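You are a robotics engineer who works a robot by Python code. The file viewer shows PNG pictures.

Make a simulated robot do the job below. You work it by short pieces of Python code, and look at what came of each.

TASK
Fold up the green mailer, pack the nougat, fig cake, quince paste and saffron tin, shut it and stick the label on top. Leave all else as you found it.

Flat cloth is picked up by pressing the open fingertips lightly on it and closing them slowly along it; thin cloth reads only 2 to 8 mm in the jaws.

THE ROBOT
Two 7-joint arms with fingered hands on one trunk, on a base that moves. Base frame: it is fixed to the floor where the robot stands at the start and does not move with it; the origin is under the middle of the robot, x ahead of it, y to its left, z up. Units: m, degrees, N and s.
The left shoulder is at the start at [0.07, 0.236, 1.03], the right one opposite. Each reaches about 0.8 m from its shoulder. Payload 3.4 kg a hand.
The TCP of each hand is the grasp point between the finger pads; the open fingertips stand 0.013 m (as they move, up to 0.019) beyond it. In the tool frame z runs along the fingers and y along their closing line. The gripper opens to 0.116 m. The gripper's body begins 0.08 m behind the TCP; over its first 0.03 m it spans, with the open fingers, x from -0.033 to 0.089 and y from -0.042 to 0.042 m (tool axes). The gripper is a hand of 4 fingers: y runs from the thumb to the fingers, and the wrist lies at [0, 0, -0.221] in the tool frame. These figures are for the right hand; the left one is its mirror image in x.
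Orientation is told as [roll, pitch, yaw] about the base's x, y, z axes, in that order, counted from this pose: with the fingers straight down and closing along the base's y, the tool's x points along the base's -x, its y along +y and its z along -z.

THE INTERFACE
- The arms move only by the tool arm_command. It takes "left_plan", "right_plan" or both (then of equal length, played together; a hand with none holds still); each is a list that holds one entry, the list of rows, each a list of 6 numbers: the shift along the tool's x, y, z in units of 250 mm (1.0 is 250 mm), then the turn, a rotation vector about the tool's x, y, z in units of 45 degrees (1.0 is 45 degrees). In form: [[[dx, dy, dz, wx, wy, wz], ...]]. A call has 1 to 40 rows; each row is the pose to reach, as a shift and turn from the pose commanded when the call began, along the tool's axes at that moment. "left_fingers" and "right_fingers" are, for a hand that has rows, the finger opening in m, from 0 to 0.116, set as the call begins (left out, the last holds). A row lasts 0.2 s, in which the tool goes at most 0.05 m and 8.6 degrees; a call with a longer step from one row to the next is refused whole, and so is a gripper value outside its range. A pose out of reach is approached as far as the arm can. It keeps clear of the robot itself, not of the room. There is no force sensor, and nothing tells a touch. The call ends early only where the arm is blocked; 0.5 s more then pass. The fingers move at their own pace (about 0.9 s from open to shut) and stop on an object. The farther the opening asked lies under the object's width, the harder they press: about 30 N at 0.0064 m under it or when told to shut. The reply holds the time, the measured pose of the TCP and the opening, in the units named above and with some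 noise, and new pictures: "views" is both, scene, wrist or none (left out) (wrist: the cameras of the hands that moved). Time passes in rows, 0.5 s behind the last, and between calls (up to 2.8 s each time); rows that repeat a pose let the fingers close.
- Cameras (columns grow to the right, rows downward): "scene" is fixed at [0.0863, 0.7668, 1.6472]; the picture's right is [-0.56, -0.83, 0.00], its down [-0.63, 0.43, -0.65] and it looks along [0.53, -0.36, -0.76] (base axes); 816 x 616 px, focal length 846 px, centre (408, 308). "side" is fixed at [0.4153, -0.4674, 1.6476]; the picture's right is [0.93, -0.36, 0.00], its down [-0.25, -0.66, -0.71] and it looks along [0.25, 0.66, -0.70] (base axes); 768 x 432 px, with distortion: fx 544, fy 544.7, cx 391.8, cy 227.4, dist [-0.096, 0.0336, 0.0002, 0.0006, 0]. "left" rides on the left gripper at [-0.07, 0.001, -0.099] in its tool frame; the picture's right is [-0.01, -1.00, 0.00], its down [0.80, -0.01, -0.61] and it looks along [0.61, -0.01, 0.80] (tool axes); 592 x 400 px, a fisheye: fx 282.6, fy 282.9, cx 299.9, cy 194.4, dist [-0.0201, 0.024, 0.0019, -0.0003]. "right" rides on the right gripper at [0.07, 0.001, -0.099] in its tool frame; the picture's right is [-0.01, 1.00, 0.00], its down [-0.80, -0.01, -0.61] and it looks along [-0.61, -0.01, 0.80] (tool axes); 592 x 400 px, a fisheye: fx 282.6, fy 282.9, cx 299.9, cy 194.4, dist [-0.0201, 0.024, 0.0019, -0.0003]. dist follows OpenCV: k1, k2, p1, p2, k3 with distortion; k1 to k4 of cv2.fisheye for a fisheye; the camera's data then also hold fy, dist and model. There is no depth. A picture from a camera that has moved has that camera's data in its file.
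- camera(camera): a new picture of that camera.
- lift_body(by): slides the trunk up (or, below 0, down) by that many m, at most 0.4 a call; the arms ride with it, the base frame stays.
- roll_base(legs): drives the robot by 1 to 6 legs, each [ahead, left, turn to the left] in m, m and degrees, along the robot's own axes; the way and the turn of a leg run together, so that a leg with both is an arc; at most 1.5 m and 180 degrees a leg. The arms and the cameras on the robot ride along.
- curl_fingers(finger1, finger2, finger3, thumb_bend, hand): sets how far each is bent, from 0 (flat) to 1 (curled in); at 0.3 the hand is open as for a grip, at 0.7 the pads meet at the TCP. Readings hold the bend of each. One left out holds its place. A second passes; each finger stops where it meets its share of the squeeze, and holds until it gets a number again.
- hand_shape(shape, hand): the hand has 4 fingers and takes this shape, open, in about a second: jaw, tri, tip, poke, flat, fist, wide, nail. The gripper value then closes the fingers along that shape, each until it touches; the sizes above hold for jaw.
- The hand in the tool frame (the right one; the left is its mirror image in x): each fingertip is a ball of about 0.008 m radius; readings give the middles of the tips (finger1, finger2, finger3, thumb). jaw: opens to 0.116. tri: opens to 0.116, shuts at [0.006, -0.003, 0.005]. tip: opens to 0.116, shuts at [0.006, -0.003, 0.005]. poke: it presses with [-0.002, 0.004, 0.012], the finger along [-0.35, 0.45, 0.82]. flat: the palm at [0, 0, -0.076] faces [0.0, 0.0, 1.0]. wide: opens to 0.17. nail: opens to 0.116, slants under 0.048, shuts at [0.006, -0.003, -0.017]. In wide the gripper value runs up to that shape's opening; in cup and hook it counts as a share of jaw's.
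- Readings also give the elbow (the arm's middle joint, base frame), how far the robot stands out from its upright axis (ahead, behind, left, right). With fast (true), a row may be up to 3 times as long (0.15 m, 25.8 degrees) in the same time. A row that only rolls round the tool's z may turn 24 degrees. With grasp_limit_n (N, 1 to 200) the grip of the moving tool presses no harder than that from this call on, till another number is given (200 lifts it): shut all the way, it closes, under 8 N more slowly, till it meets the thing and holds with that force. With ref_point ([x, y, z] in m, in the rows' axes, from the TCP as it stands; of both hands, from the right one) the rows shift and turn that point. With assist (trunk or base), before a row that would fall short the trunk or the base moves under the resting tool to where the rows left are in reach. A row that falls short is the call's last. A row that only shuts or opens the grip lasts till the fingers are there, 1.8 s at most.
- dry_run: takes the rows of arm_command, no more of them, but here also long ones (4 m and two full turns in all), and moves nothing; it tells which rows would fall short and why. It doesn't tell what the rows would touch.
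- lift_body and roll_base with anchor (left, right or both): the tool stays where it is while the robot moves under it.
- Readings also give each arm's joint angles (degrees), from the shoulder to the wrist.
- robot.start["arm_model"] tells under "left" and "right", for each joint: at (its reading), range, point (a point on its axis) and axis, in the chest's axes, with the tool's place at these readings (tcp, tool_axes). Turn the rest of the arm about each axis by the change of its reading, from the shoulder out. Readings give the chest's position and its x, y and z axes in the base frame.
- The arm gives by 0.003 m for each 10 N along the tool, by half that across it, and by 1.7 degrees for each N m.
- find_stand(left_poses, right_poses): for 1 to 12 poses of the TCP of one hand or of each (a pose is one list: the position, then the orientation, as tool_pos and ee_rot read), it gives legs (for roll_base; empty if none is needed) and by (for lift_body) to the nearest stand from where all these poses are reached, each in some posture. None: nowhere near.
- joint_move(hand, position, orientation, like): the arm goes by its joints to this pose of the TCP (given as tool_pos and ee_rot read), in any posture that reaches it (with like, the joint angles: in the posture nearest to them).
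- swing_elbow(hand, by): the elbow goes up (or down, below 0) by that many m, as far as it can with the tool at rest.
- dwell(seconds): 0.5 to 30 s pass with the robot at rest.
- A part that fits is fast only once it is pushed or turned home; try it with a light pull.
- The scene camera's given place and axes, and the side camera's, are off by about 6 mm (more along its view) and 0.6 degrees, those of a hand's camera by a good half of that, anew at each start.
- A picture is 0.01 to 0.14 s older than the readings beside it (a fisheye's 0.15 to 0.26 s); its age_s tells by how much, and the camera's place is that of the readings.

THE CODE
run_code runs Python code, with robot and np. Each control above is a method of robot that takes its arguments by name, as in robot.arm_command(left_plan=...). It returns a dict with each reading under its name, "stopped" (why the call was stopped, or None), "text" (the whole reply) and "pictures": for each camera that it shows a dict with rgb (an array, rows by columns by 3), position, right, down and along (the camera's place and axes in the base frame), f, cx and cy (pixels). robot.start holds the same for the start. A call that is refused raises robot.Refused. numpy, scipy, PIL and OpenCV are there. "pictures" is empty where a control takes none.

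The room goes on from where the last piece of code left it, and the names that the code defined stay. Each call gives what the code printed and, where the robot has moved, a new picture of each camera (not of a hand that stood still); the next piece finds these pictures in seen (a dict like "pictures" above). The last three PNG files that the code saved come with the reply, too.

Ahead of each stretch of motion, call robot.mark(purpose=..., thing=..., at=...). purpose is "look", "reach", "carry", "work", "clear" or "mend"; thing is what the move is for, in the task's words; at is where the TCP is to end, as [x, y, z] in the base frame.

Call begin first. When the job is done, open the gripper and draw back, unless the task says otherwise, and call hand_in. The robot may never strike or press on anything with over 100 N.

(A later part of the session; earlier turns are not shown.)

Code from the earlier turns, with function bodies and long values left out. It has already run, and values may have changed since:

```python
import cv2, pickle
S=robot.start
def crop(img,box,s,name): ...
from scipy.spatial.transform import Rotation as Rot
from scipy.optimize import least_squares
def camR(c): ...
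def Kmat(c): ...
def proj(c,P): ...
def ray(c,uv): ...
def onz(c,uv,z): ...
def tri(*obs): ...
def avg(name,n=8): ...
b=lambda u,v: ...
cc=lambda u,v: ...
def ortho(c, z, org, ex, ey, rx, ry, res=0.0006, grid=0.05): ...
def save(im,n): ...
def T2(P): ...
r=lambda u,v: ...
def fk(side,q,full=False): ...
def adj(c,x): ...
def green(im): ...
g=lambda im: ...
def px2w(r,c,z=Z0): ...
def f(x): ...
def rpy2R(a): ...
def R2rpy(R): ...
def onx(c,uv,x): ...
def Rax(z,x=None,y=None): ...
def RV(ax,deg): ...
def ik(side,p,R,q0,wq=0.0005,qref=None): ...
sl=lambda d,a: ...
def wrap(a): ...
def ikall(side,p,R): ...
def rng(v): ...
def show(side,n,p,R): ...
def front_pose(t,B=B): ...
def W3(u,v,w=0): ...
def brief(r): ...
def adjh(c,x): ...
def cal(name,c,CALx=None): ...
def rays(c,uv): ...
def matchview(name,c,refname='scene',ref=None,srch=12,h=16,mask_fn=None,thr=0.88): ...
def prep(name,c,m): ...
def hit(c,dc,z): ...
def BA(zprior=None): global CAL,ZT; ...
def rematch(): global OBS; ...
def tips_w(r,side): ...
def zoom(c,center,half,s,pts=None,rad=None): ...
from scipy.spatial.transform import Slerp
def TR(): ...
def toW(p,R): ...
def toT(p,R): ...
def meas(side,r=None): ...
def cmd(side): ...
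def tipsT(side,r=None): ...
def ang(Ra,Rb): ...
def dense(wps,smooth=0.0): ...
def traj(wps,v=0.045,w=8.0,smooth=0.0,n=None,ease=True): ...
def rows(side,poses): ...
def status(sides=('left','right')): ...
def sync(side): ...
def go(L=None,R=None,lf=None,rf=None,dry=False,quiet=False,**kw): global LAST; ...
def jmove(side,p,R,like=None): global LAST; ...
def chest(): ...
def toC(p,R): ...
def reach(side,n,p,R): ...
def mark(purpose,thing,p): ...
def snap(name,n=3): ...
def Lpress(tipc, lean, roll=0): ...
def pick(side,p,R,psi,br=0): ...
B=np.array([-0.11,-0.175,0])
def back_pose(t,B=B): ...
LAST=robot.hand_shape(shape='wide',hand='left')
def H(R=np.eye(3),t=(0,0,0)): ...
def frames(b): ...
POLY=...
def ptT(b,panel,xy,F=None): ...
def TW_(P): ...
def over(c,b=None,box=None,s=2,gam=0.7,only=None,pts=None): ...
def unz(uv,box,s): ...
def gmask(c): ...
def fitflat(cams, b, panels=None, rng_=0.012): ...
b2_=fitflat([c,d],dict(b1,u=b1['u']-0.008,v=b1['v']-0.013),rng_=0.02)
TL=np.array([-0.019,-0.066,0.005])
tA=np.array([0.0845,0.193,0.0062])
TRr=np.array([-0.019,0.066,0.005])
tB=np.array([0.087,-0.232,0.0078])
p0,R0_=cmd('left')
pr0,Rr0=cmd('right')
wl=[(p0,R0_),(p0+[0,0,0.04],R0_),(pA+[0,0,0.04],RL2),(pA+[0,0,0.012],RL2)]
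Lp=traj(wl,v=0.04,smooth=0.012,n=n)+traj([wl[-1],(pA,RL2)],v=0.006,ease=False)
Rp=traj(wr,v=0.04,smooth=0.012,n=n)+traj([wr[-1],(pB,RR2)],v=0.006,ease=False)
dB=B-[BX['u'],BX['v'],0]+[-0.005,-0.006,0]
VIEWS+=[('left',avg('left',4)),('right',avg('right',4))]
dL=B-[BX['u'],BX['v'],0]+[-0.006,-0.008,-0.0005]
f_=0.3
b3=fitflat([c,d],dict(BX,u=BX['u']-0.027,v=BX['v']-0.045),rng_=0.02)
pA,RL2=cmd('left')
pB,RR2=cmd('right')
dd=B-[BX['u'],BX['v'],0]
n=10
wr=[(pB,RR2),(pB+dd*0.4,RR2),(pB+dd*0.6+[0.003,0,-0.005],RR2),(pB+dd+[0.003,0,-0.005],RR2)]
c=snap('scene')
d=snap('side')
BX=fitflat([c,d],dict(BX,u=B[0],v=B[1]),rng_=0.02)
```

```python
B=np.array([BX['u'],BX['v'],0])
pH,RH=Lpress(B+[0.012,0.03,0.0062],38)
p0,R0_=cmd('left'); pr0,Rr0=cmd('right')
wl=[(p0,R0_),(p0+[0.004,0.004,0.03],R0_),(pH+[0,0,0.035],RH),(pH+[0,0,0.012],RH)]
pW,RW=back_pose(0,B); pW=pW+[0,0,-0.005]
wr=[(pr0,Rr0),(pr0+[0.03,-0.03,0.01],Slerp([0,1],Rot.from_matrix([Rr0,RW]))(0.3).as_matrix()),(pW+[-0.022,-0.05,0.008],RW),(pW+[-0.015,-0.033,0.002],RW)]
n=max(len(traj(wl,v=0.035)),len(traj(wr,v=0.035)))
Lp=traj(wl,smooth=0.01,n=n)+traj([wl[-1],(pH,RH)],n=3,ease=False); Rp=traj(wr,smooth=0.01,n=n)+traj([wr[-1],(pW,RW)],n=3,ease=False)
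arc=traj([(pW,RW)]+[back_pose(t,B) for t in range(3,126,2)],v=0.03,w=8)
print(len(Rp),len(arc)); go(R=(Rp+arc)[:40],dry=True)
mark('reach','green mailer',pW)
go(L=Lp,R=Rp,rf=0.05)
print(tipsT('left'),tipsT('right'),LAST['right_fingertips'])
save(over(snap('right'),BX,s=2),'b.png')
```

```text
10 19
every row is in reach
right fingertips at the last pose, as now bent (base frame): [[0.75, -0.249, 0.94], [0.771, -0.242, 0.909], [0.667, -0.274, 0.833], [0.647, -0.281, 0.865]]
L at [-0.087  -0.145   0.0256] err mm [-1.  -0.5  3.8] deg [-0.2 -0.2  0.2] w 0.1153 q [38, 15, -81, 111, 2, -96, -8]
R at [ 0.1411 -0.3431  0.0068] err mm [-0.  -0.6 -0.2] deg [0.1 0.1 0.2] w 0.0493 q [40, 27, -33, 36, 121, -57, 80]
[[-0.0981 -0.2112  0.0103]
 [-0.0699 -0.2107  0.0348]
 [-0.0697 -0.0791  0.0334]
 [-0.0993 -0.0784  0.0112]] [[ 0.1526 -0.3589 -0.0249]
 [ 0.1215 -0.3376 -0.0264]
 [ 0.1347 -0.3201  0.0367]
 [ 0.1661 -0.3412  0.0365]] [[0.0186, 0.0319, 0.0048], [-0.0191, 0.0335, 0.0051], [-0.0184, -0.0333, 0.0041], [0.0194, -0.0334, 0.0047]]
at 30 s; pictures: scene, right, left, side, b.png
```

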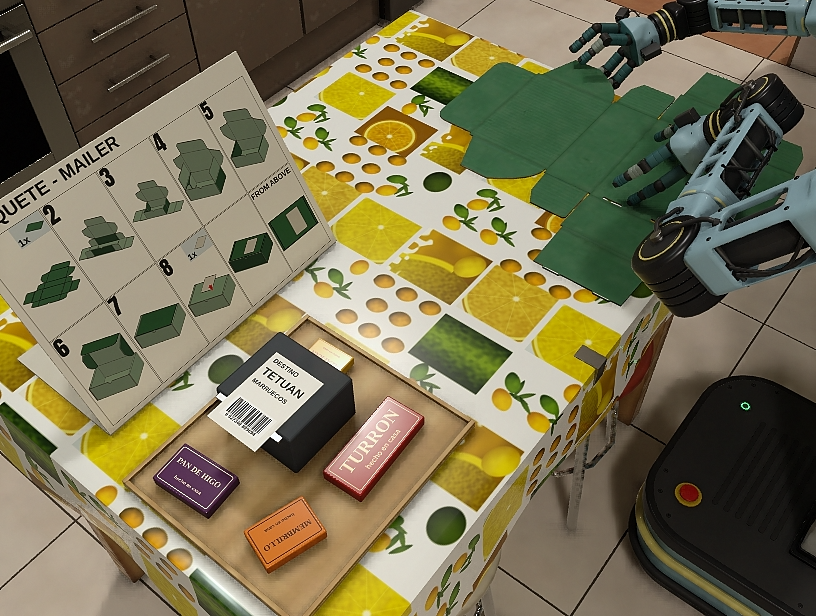

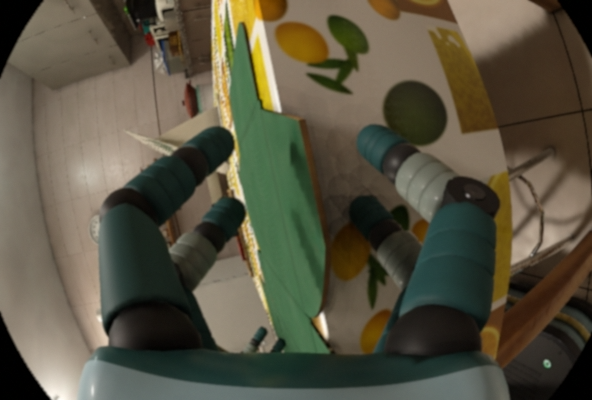

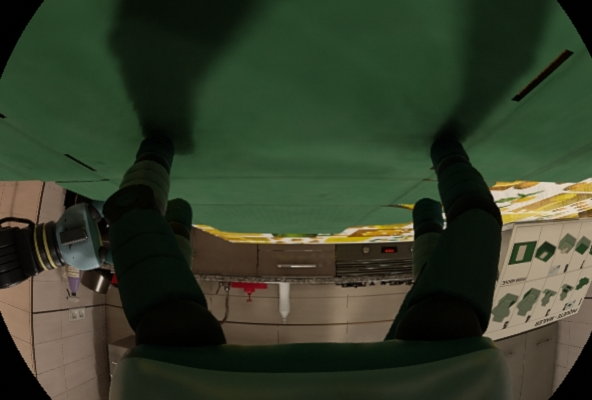

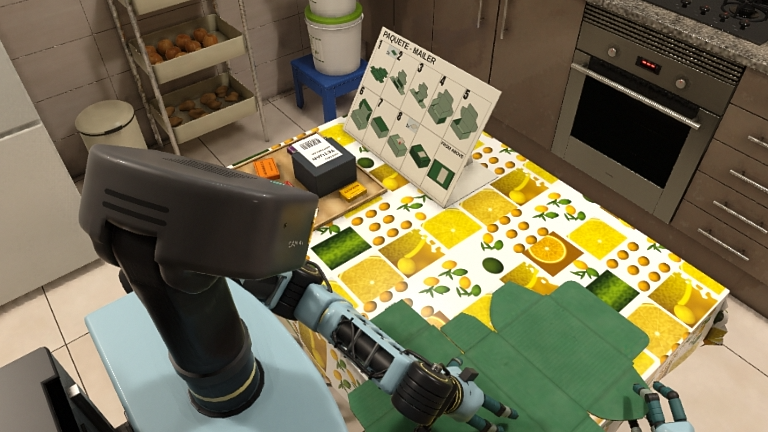

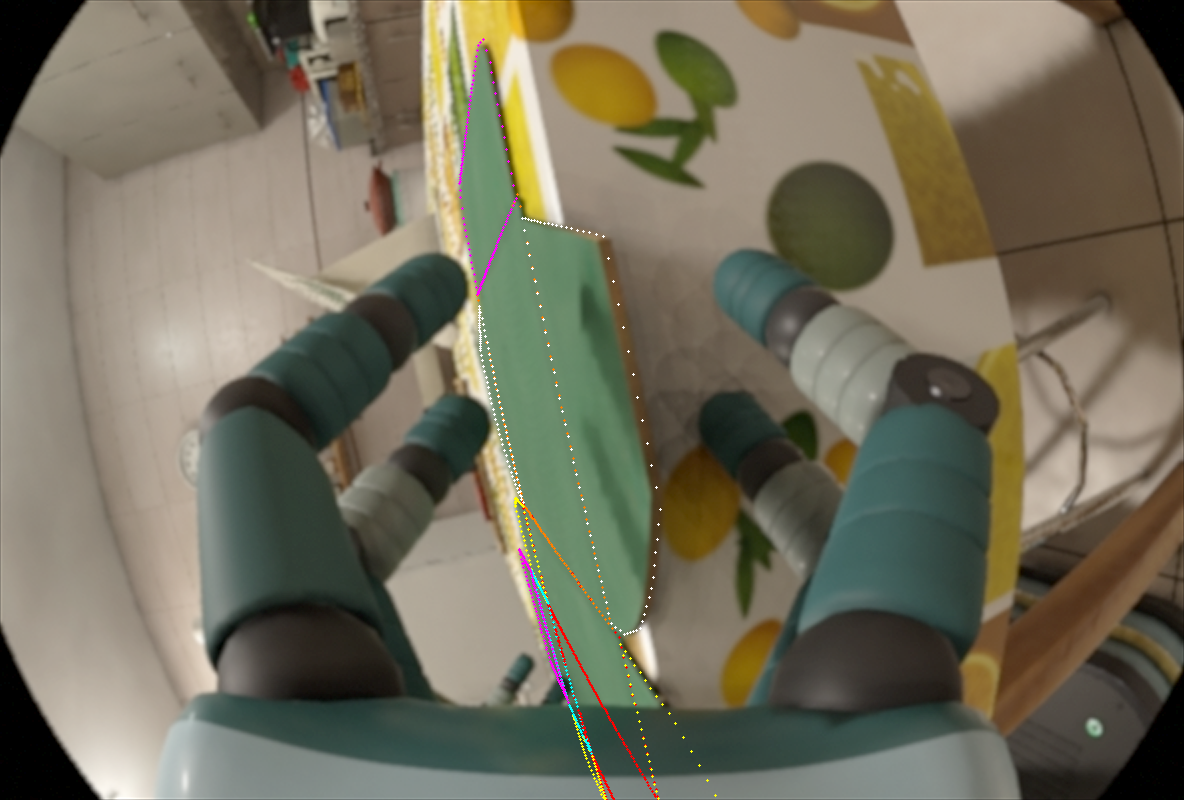

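```python
mark('work','green mailer',back_pose(115,B)[0])
go(R=traj([cmd('right')]+[back_pose(t,B) for t in range(3,41,1)],v=0.022,w=6))
print(tipsT('right'))
c=snap('scene'); d=snap('side'); rc=snap('right'); lc=snap('left')
bb=dict(BX,back=33,lid=5,wR=5)
save(np.vstack([over(c,bb,(400,0,816,300),2.5)[:,:1040],over(d,bb,(400,230,700,432),3.5)[:,:1040]]),'a.png')
```

```text
L at [-0.0867 -0.1453  0.026 ] err mm [-0.7 -0.8  4.2] deg [ 0.1 -0.3 -0.1] w 0.1159 q [38, 15, -81, 111, 2, -96, -8]
R at [ 0.094  -0.306   0.1222] err mm [ 1.6 -1.5  0.5] deg [ 0.1 -0.  -0.2] w 0.0497 q [34, 28, -22, 50, 132, -75, 40]
[[ 0.1289 -0.3122  0.1089]
 [ 0.1008 -0.3008  0.0856]
 [ 0.0622 -0.291   0.1374]
 [ 0.0899 -0.3019  0.1607]]
at 33 s; pictures: scene, right, side, a.png
```

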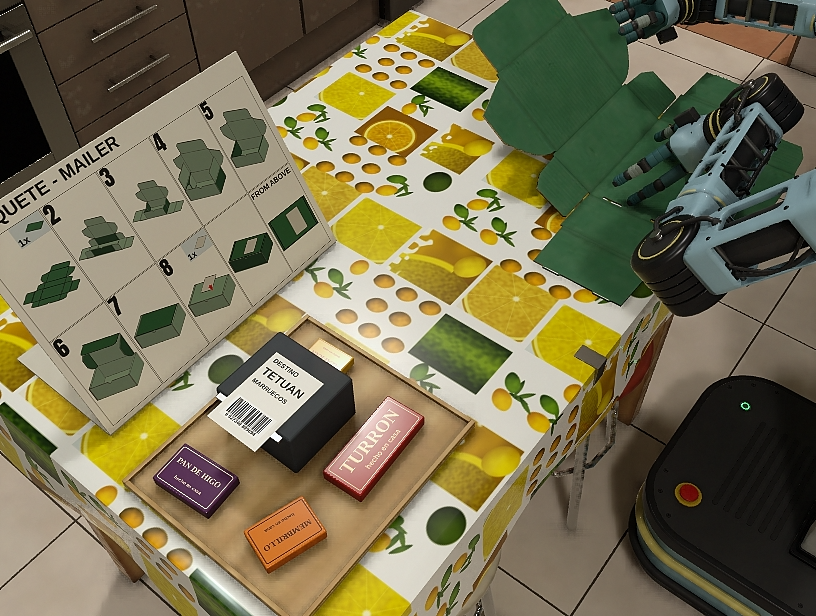

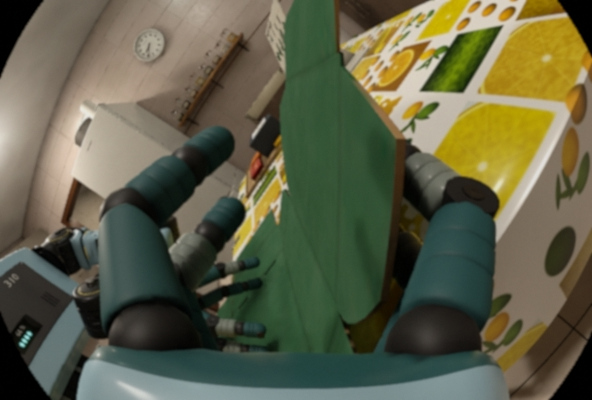

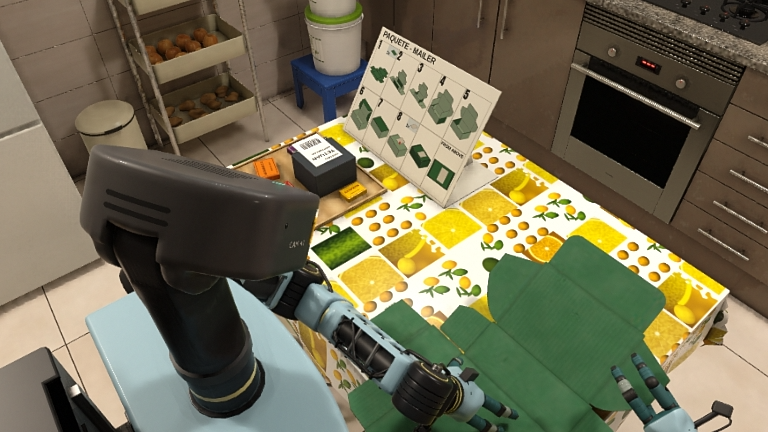

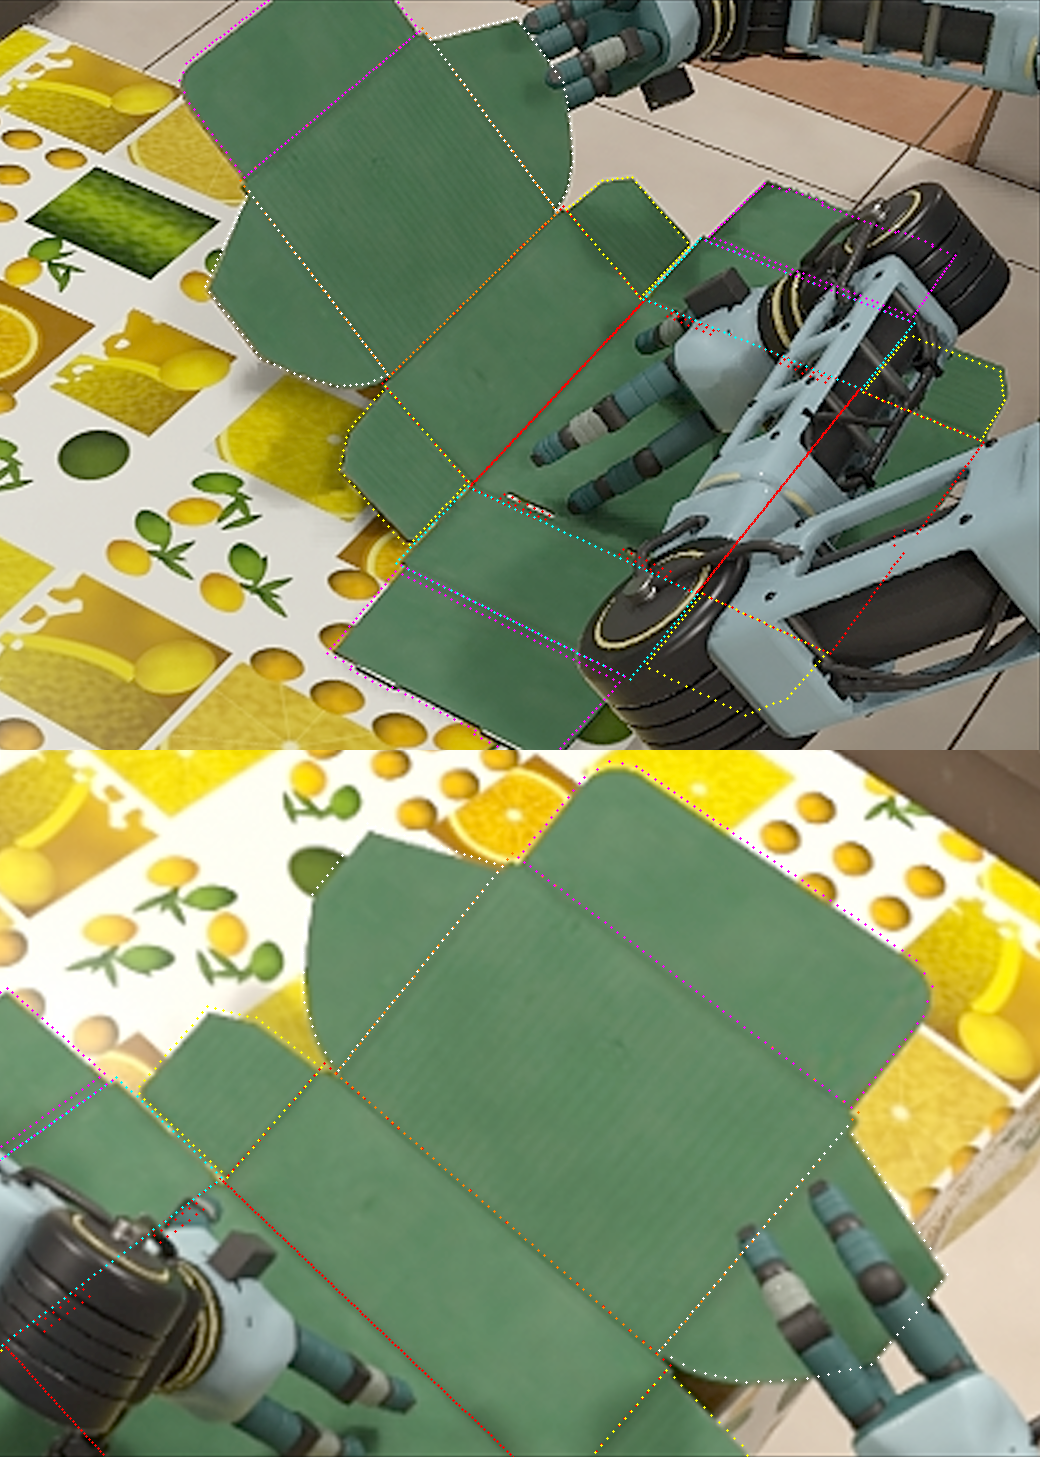

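```python
lib3='''
def fitedge(cams,b,free,panels,px=8,its=4,verbose=True):
    b=dict(b); sc={k:(0.001 if k in('u','v','w') else 1.0) for k in free}; b00=dict(b)
    pre=[]
    for c in cams:
        f_=c['rgb'].astype(np.float32); pre.append((gmask(c).astype(np.float32),f_))
    for it in range(its):
        F=frames(b); E=[]
        for ci,c in enumerate(cams):
            gm,im=pre[ci]
            for k in panels:
                pl=np.array(POLY[k]); cen=proj(c,TW_(ptT(b,k,pl.mean(0),F)))[0]
                for p,q in zip(pl,np.roll(pl,-1,0)):
                    L=np.linalg.norm(q-p)
                    if L<0.014: continue
                    for t in np.linspace(0.15,0.85,max(2,int(L/0.01))):
                        m=p+t*(q-p); Wp=TW_(ptT(b,k,[m,m+0.02*(q-p)],F))
                        if (Wp[0]-c['position'])@c['along']<0.02: continue
                        a_=proj(c,Wp); tg=a_[1]-a_[0]; tg/=np.linalg.norm(tg); n=np.array([tg[1],-tg[0]])
                        for sg in(1,-1):
                            ds=np.arange(-px,px,0.25); uv=(a_[0]+ds[:,None]*n*sg).astype(np.float32)
                            if uv.min()<1 or uv[:,0].max()>gm.shape[1]-2 or uv[:,1].max()>gm.shape[0]-2: continue
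                            gg=cv2.remap(gm,uv[None,:,0],uv[None,:,1],cv2.INTER_LINEAR)[0]
                            if gg[:4].min()<0.9 or gg[-4:].max()>0.1: continue
                            ll=cv2.remap(im,uv[None,:,0],uv[None,:,1],cv2.INTER_LINEAR)[0]; dv=ll[-4:].mean(0)-ll[:4].mean(0)
                            if np.linalg.norm(dv)<45: continue
                            s_=(ll-ll[:4].mean(0))@dv/(dv@dv); j=np.argmax(s_>0.5)
                            E.append((ci,k,m,n,uv[j]))
        if len(E)<4: print('no edges'); return b
        def f(x):
            b2=dict(b,**{k:x[i]*sc[k] for i,k in enumerate(free)}); F=frames(b2); out=np.zeros(len(E))
            for ci,c in enumerate(cams):
                id_=[i for i,e in enumerate(E) if e[0]==ci]
                if not id_: continue
                P=np.array([F[E[i][1]][:3,:2]@E[i][2]+F[E[i][1]][:3,3] for i in id_]); uv=proj(c,TW_(P))
                out[id_]=np.sum((uv-np.array([E[i][4] for i in id_]))*np.array([E[i][3] for i in id_]),1)
            return np.r_[out,[(x[i]-b00[k]/sc[k])*0.03 for i,k in enumerate(free)]]
        s=least_squares(f,[b[k]/sc[k] for k in free],loss='cauchy',f_scale=1.0); b.update({k:s.x[i]*sc[k] for i,k in enumerate(free)}); px=max(4,px*0.7)
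    if verbose: print({k:round(float(b[k]),4 if sc[k]<1 else 1) for k in free},'n',len(E),'mad px %.2f'%np.median(np.abs(s.fun[:len(E)])))
    return b
def fitpts(b,free,obs):
    b=dict(b); sc={k:(0.001 if k in('u','v','w') else 1.0) for k in free}
    def f(x):
        b2=dict(b,**{k:x[i]*sc[k] for i,k in enumerate(free)}); F=frames(b2)
        return np.r_[np.concatenate([proj(c,TW_(ptT(b2,k,xy,F)))[0]-uv for c,k,xy,uv in obs]),[(x[i]-b[k]/sc[k])*0.02 for i,k in enumerate(free)]]
    s=least_squares(f,[b[k]/sc[k] for k in free],loss='soft_l1'); b.update({k:s.x[i]*sc[k] for i,k in enumerate(free)})
    print({k:round(float(b[k]),4 if sc[k]<1 else 1) for k in free},'res',s.fun[:2*len(obs)].round(1)); return b
def stack(ims,horiz=False):
    if horiz:
        h=max(i.shape[0] for i in ims); return np.hstack([np.pad(i,((0,h-i.shape[0]),(0,0),(0,0))) for i in ims])
    w=max(i.shape[1] for i in ims); return np.vstack([np.pad(i,((0,0),(0,w-i.shape[1]),(0,0))) for i in ims])
LIDP=['back','lid','tuck','wL','wR','ebL','ebR']
'''
open('lib3.py','w').write(lib3); exec(lib3)
bb=fitedge([c,d],bb,['back','lid','tuck','wR'],LIDP)
go(R=traj([cmd('right')]+[back_pose(t,B) for t in range(42,108,1)],v=0.028,w=7))
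c=snap('scene'); d=snap('side'); rc=snap('right'); lc=snap('left')
bb=fitedge([c,d],dict(bb,back=100),['back','lid','tuck','wR'],LIDP,px=12)
save(stack([over(c,bb,(400,0,816,300),2.5),over(d,bb,(330,200,630,432),3.5)]),'a.png')
```

```text
{'back': 29.4, 'lid': 10.3, 'tuck': -6.7, 'wR': 8.2} n 132 mad px 0.43
L at [-0.0868 -0.1451  0.0258] err mm [-0.7 -0.7  4. ] deg [ 0.1 -0.3  0. ] w 0.1152 q [38, 15, -81, 111, 2, -96, -8]
R at [-0.0964 -0.3039  0.1636] err mm [ 0.2  0.6 -0.2] deg [0.3 0.2 0.1] w 0.0497 q [2, 40, -4, 94, 131, -85, -14]
{'back': 100.3, 'lid': 16.3, 'tuck': -31.5, 'wR': 8.2} n 21 mad px 0.15
at 37 s; pictures: scene, right, side, a.png
```

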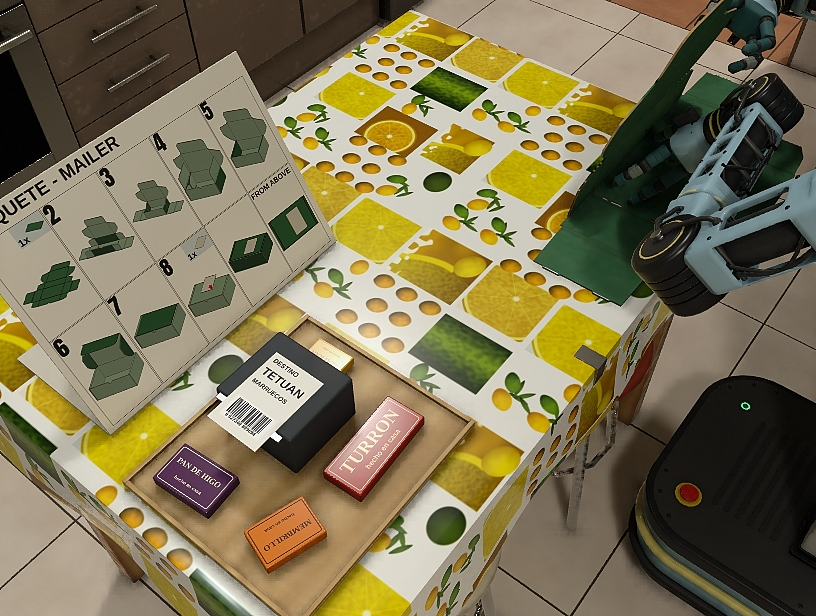

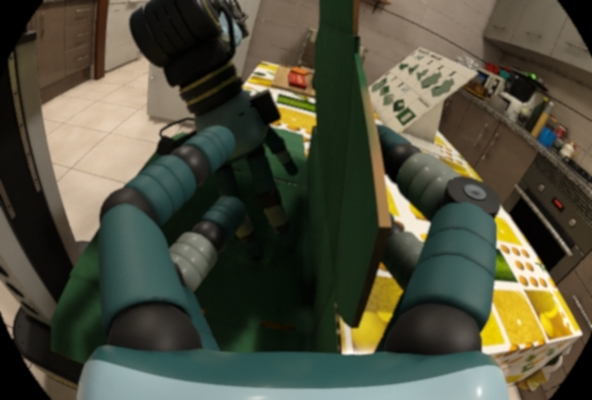

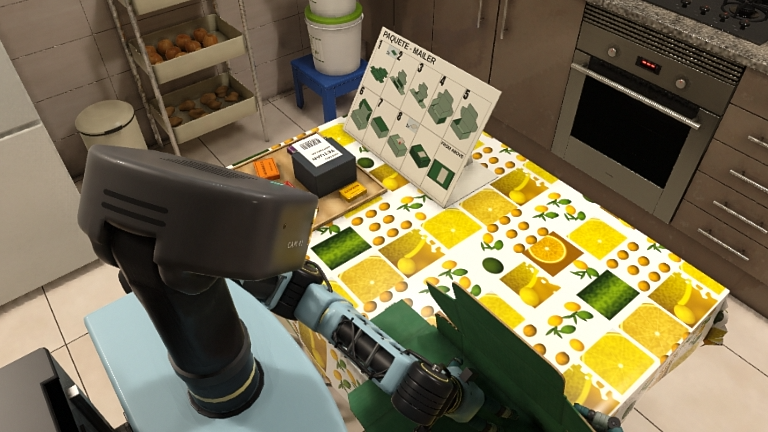

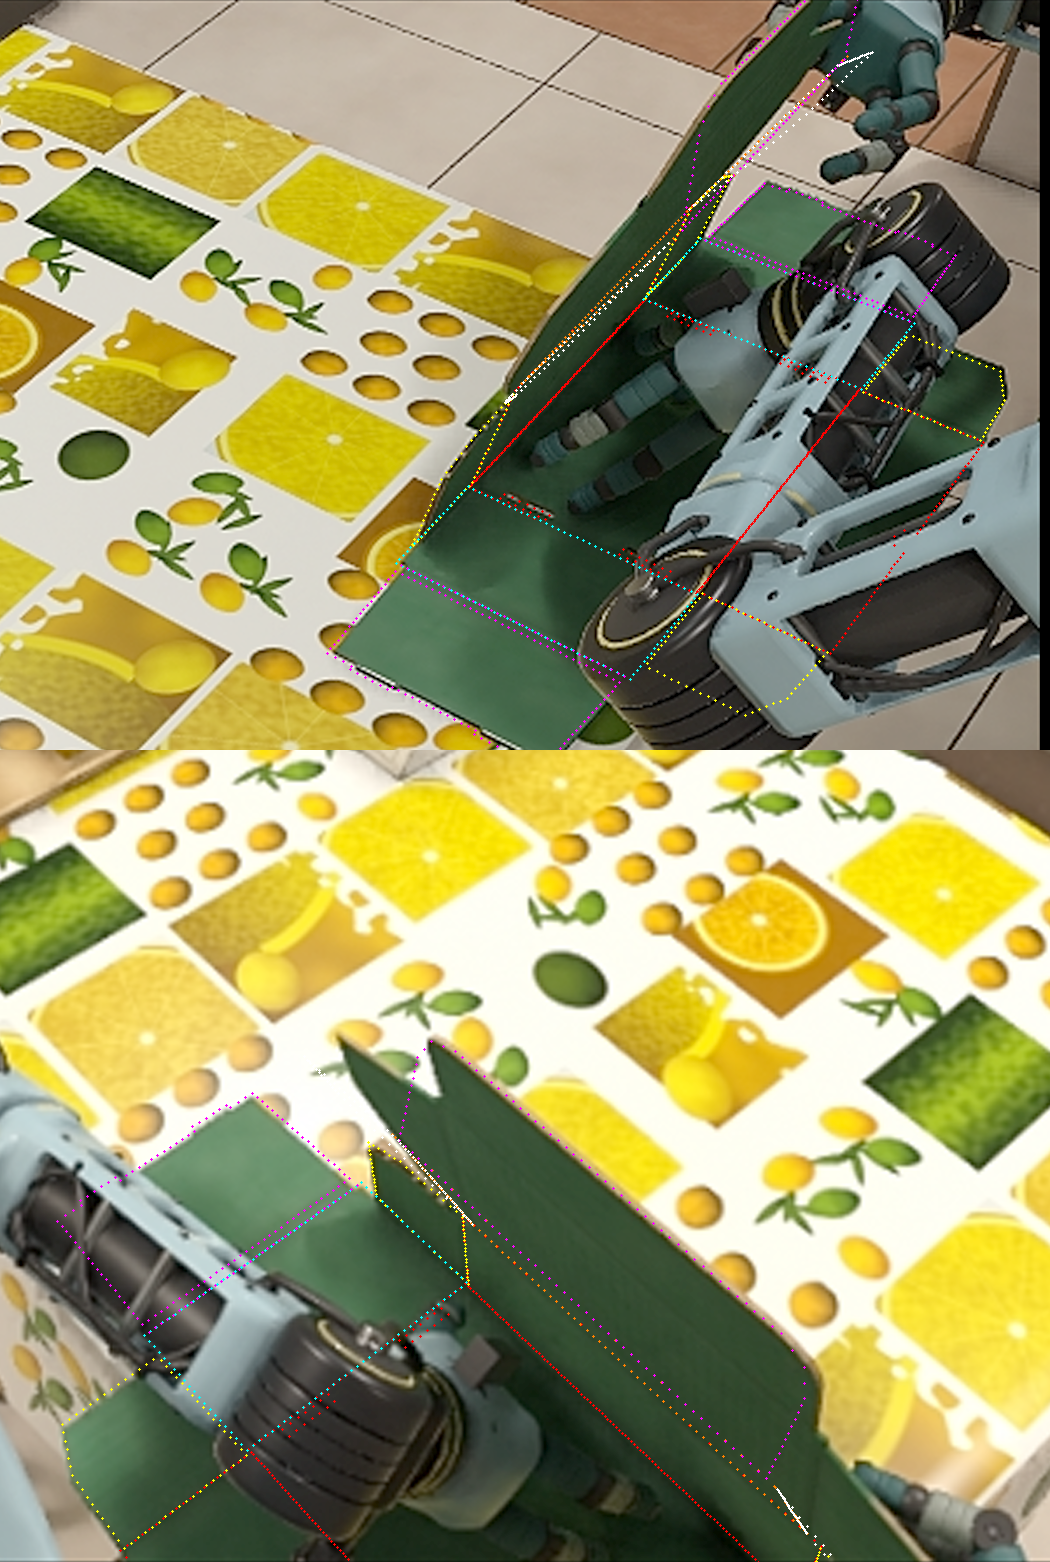

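```python
bx=(330,200,630,432); U=lambda x,y:np.array(unz((x,y-750),bx,3.5))
bb=fitpts(dict(bb,lid=5,tuck=0),['back','lid','tuck'],[(d,'wL',(0.116,0.075),U(338,1037)),(d,'wL',(0.142,0),U(437,1098)),(d,'ebL',(0.065,0.073),U(370,1147)),(d,'tuck',(0.072,0.093),U(432,1041))])
bb=fitedge([c,d],bb,['back','lid','tuck'],['tuck','wL','ebL'],px=4)
bbA=bb
go(R=traj([cmd('right')]+[back_pose(t,B) for t in range(105,89,-1)],v=0.02,w=6),rf=0.09)
c=snap('scene'); d=snap('side'); rc=snap('right'); lc=snap('left')
save(stack([over(d,dict(bb,back=85,lid=0),(330,200,630,432),3.5,only=['wL','ebL','tuck','lid']),over(rc,dict(bb,back=85,lid=0),s=1.8,only=LIDP)]),'a.png')
```

```text
{'back': 100.6, 'lid': 5.6, 'tuck': 3.3} res [-0.8 -3.   0.3  0.5 -0.8 -1.3 -0.5 -0.5]
{'back': 101.1, 'lid': 5.2, 'tuck': 0.5} n 21 mad px 0.05
L at [-0.0869 -0.1451  0.0259] err mm [-0.8 -0.7  4.1] deg [-0.1 -0.3 -0.1] w 0.1149 q [38, 15, -81, 111, 2, -96, -8]
R at [-0.0445 -0.3046  0.1751] err mm [ 1.4 -0.1  0.1] deg [ 0.2  0.2 -0.1] w 0.0903 q [16, 40, -12, 83, 131, -86, 3]
at 38 s; pictures: scene, right, side, a.png
```

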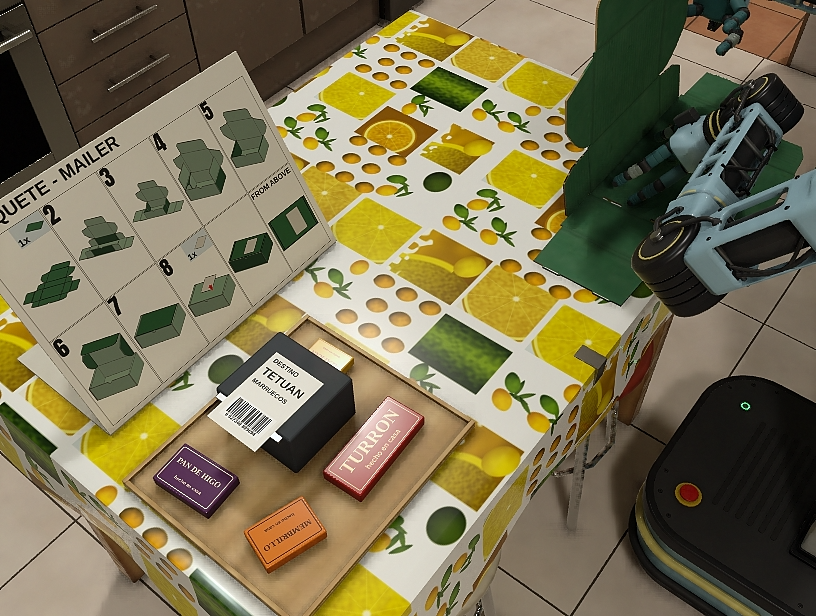

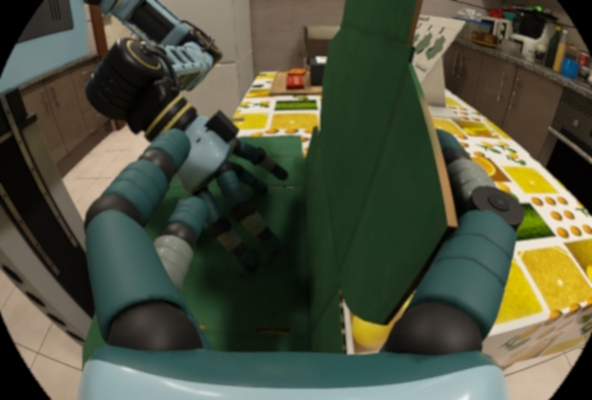

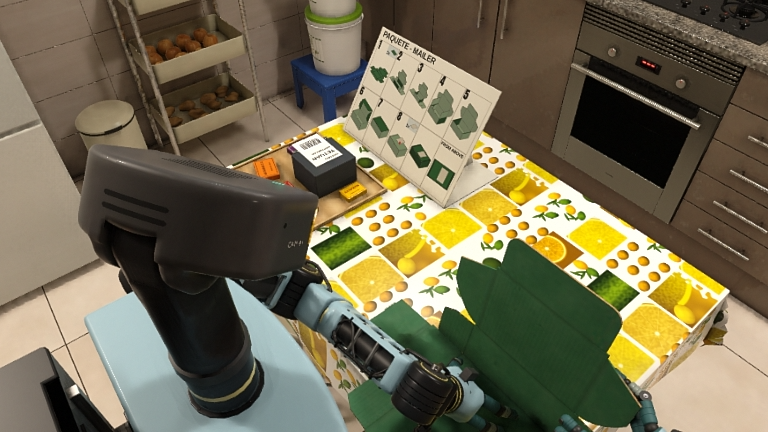

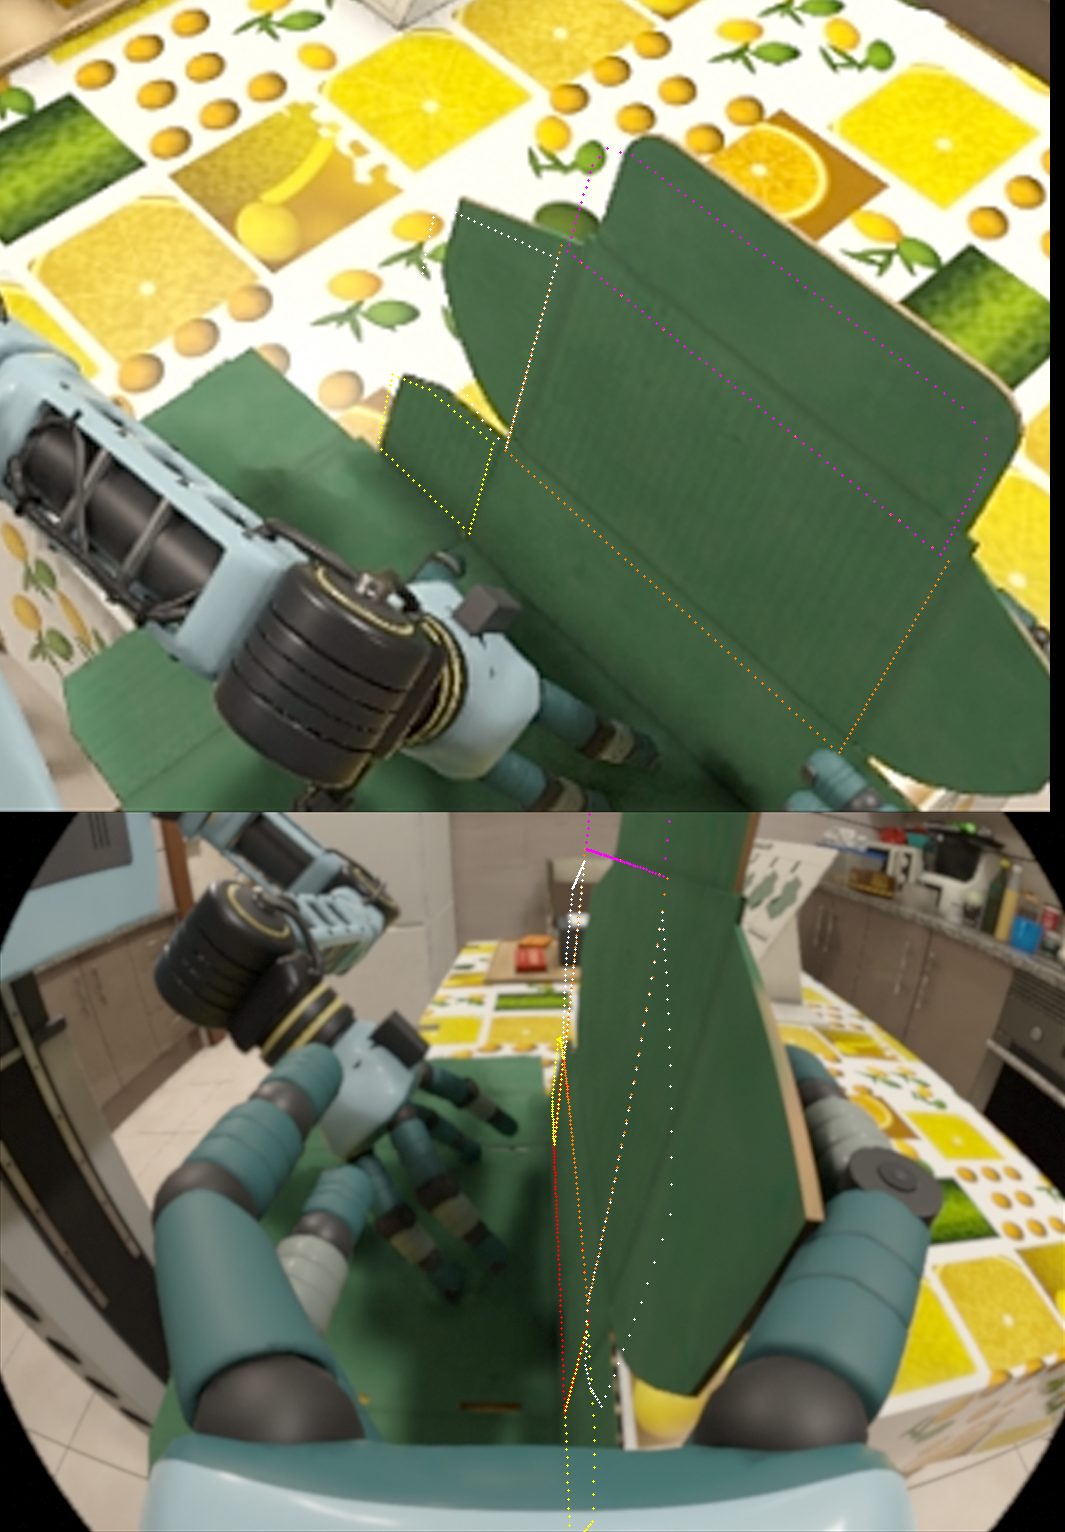

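```python
c=snap('scene',6); d=snap('side',6)
bb=fitedge([c,d],dict(bb,back=77,lid=2,tuck=0,wR=0),['back','lid','tuck','wR'],['tuck','wL','ebL','wR','ebR'],px=5)
bb=fitedge([c,d],bb,['back','lid','tuck','wR','u','v','yaw','wL'],['tuck','wL','ebL','wR','ebR','iL','sL','iR'],px=4)
save(stack([over(c,bb,(500,0,816,300),3,gam=0.55),over(rc,bb,s=1.8,only=LIDP)]),'a.png'); print(tipsT('right'))
```

```text
{'back': 78.6, 'lid': 3.1, 'tuck': -5.4, 'wR': 4.8} n 54 mad px 0.49
{'back': 77.3, 'lid': 4.3, 'tuck': 1.1, 'wR': 7.4, 'u': -0.111, 'v': -0.1764, 'yaw': 0.4, 'wL': 1.8} n 143 mad px 0.29
[[ 0.0118 -0.3016  0.1939]
 [ 0.0081 -0.2989  0.1555]
 [-0.0982 -0.3     0.1561]
 [-0.0972 -0.2999  0.1943]]
at 38 s; pictures: a.png
```

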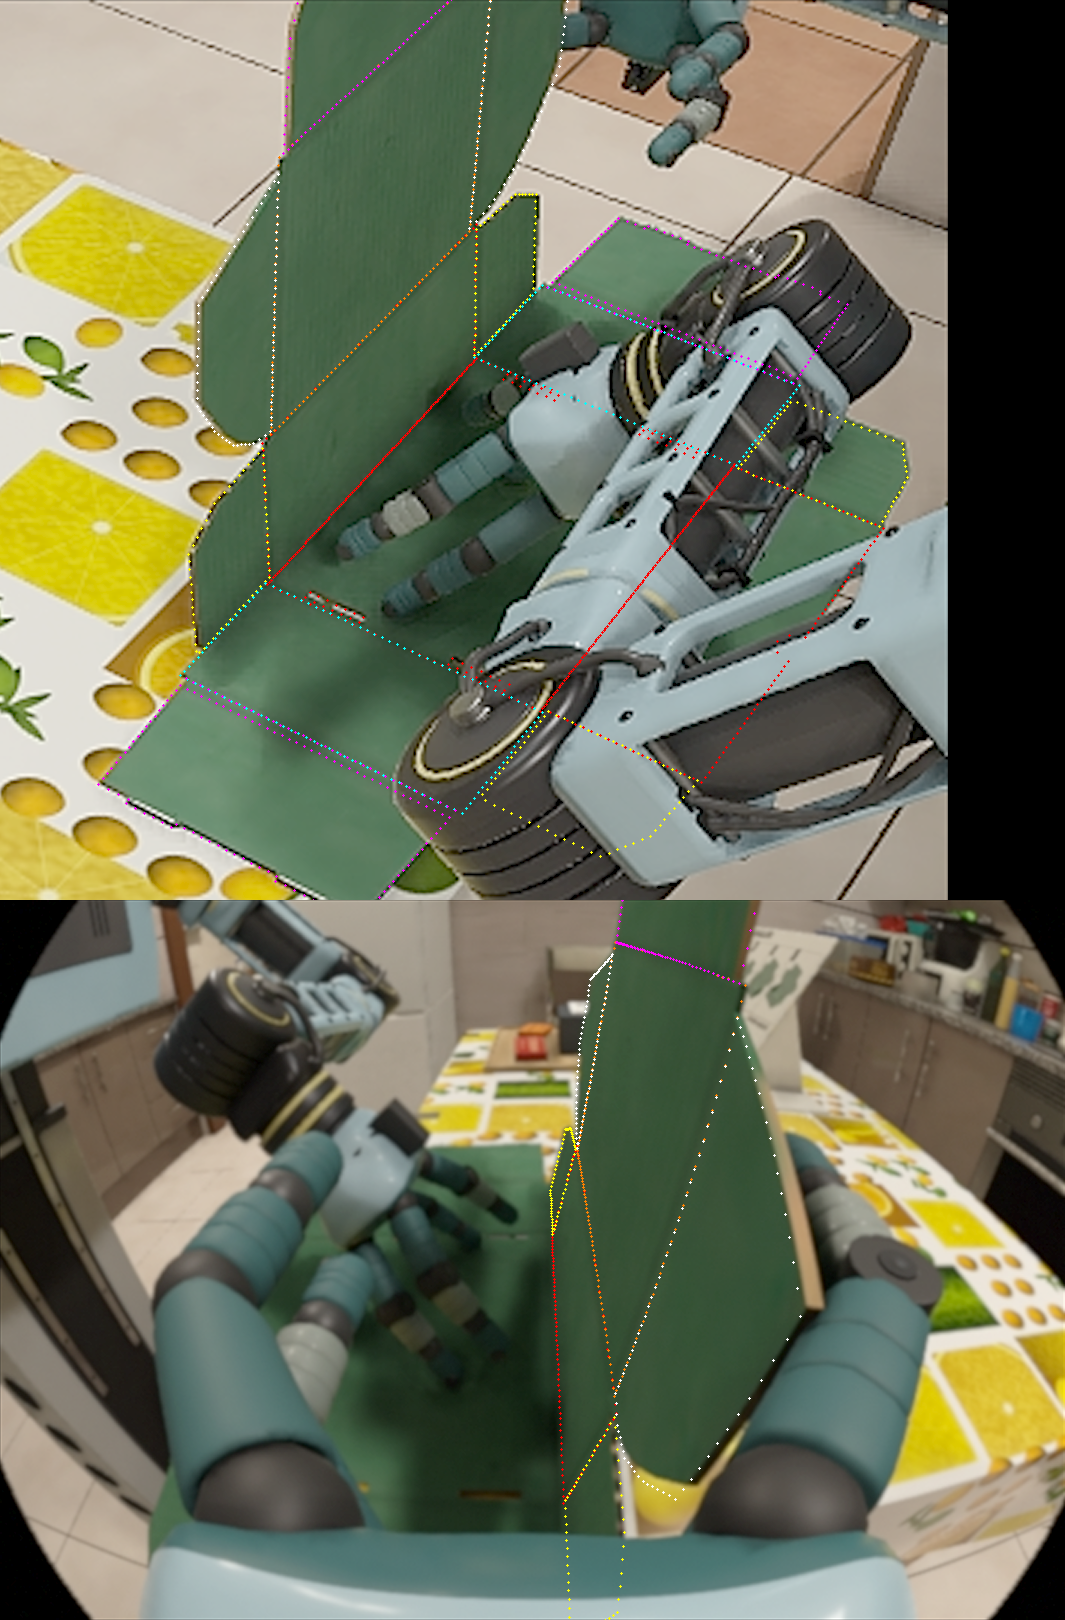

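```python
go(R=traj([cmd('right')]+[back_pose(t,B) for t in range(88,75,-1)],v=0.02,w=6),rf=0.116)
c=snap('scene'); d=snap('side'); rc=snap('right')
bb2=min([fitedge([c,d],dict(bb,back=a0,lid=2),['back','lid'],['tuck','wL','ebL','wR','ebR'],px=6) for a0 in(62,70)],key=lambda b:0)
save(stack([over(c,bb2,(450,0,816,260),2.5,gam=0.6),over(rc,bb2,s=1.5,only=LIDP)]),'a.png'); print(tipsT('right'))
```

```text
L at [-0.087  -0.1451  0.0258] err mm [-0.9 -0.6  4. ] deg [ 0.2 -0.2  0.2] w 0.1154 q [38, 15, -81, 111, 2, -96, -8]
R at [-0.0028 -0.3037  0.1722] err mm [ 0.4  0.8 -0.5] deg [0.1 0.2 0.3] w 0.116 q [26, 36, -17, 70, 131, -88, 14]
{'back': 65.5, 'lid': 2.8} n 103 mad px 0.28
{'back': 65.5, 'lid': 2.8} n 104 mad px 0.38
[[ 0.067  -0.2997  0.1736]
 [ 0.0573 -0.2989  0.1376]
 [-0.072  -0.2979  0.1703]
 [-0.0618 -0.2985  0.2071]]
at 39 s; pictures: scene, right, side, a.png
```

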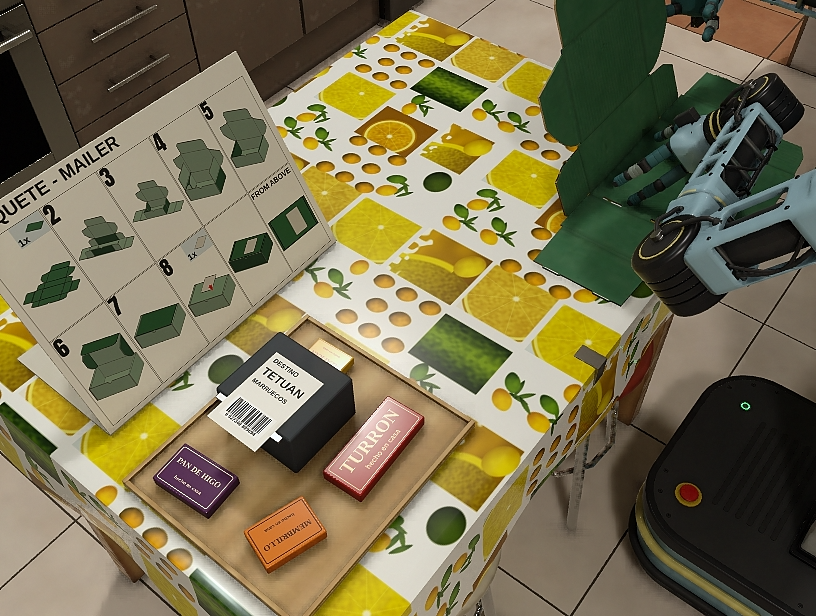

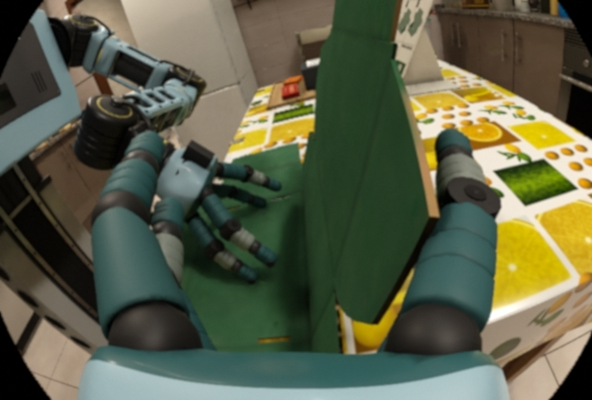

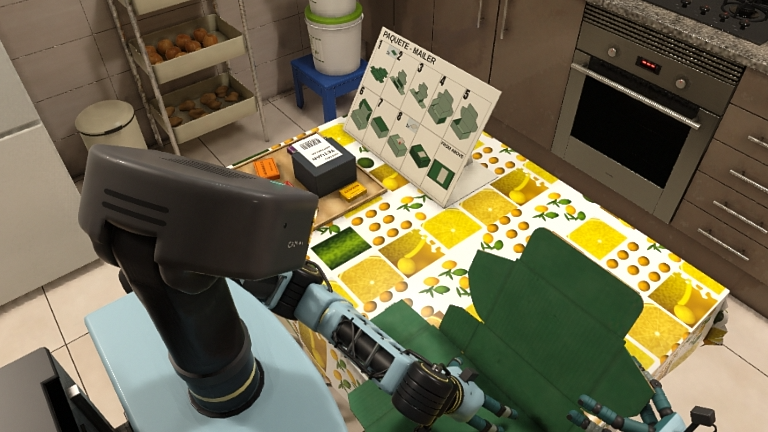

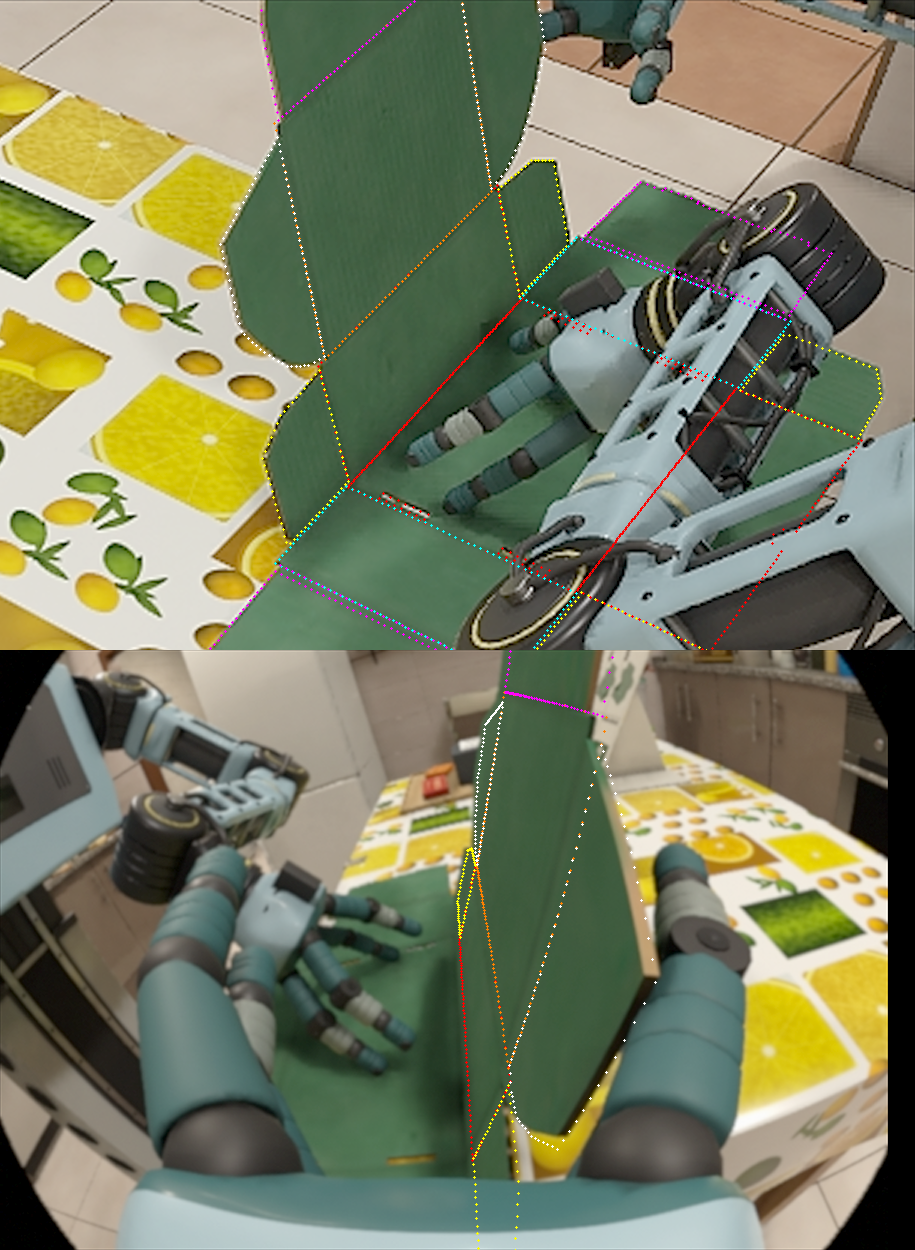

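```python
p1,R1=back_pose(66,B); p1=p1-R1[:,2]*0.03
go(R=traj([cmd('right'),(p1,R1)],v=0.02,w=6))
c=snap('scene'); d=snap('side'); rc=snap('right')
for a0 in(46,54,62): bb3=fitedge([c,d],dict(bb,back=a0,lid=2),['back','lid'],['tuck','wL','ebL','wR','ebR'],px=7)
save(stack([over(c,bb3,(450,0,816,260),2.5,gam=0.6),over(rc,bb3,s=1.5,only=LIDP)]),'a.png'); print(tipsT('right'))
```

```text
L at [-0.0869 -0.1453  0.0258] err mm [-0.9 -0.9  4. ] deg [ 0.1 -0.2  0.1] w 0.1159 q [38, 15, -81, 111, 2, -96, -8]
R at [ 0.0225 -0.3344  0.1624] err mm [-0.8 -0.1 -0.2] deg [0.3 0.  0.2] w 0.1156 q [30, 34, -17, 59, 133, -90, 19]
{'back': 53.1, 'lid': 1.5} n 132 mad px 0.26
{'back': 53.1, 'lid': 1.6} n 134 mad px 0.25
{'back': 53.1, 'lid': 1.6} n 132 mad px 0.26
[[ 0.0911 -0.3344  0.1522]
 [ 0.076  -0.331   0.1181]
 [-0.0454 -0.3242  0.173 ]
 [-0.0291 -0.3279  0.2073]]
at 41 s; pictures: scene, right, side, a.png
```

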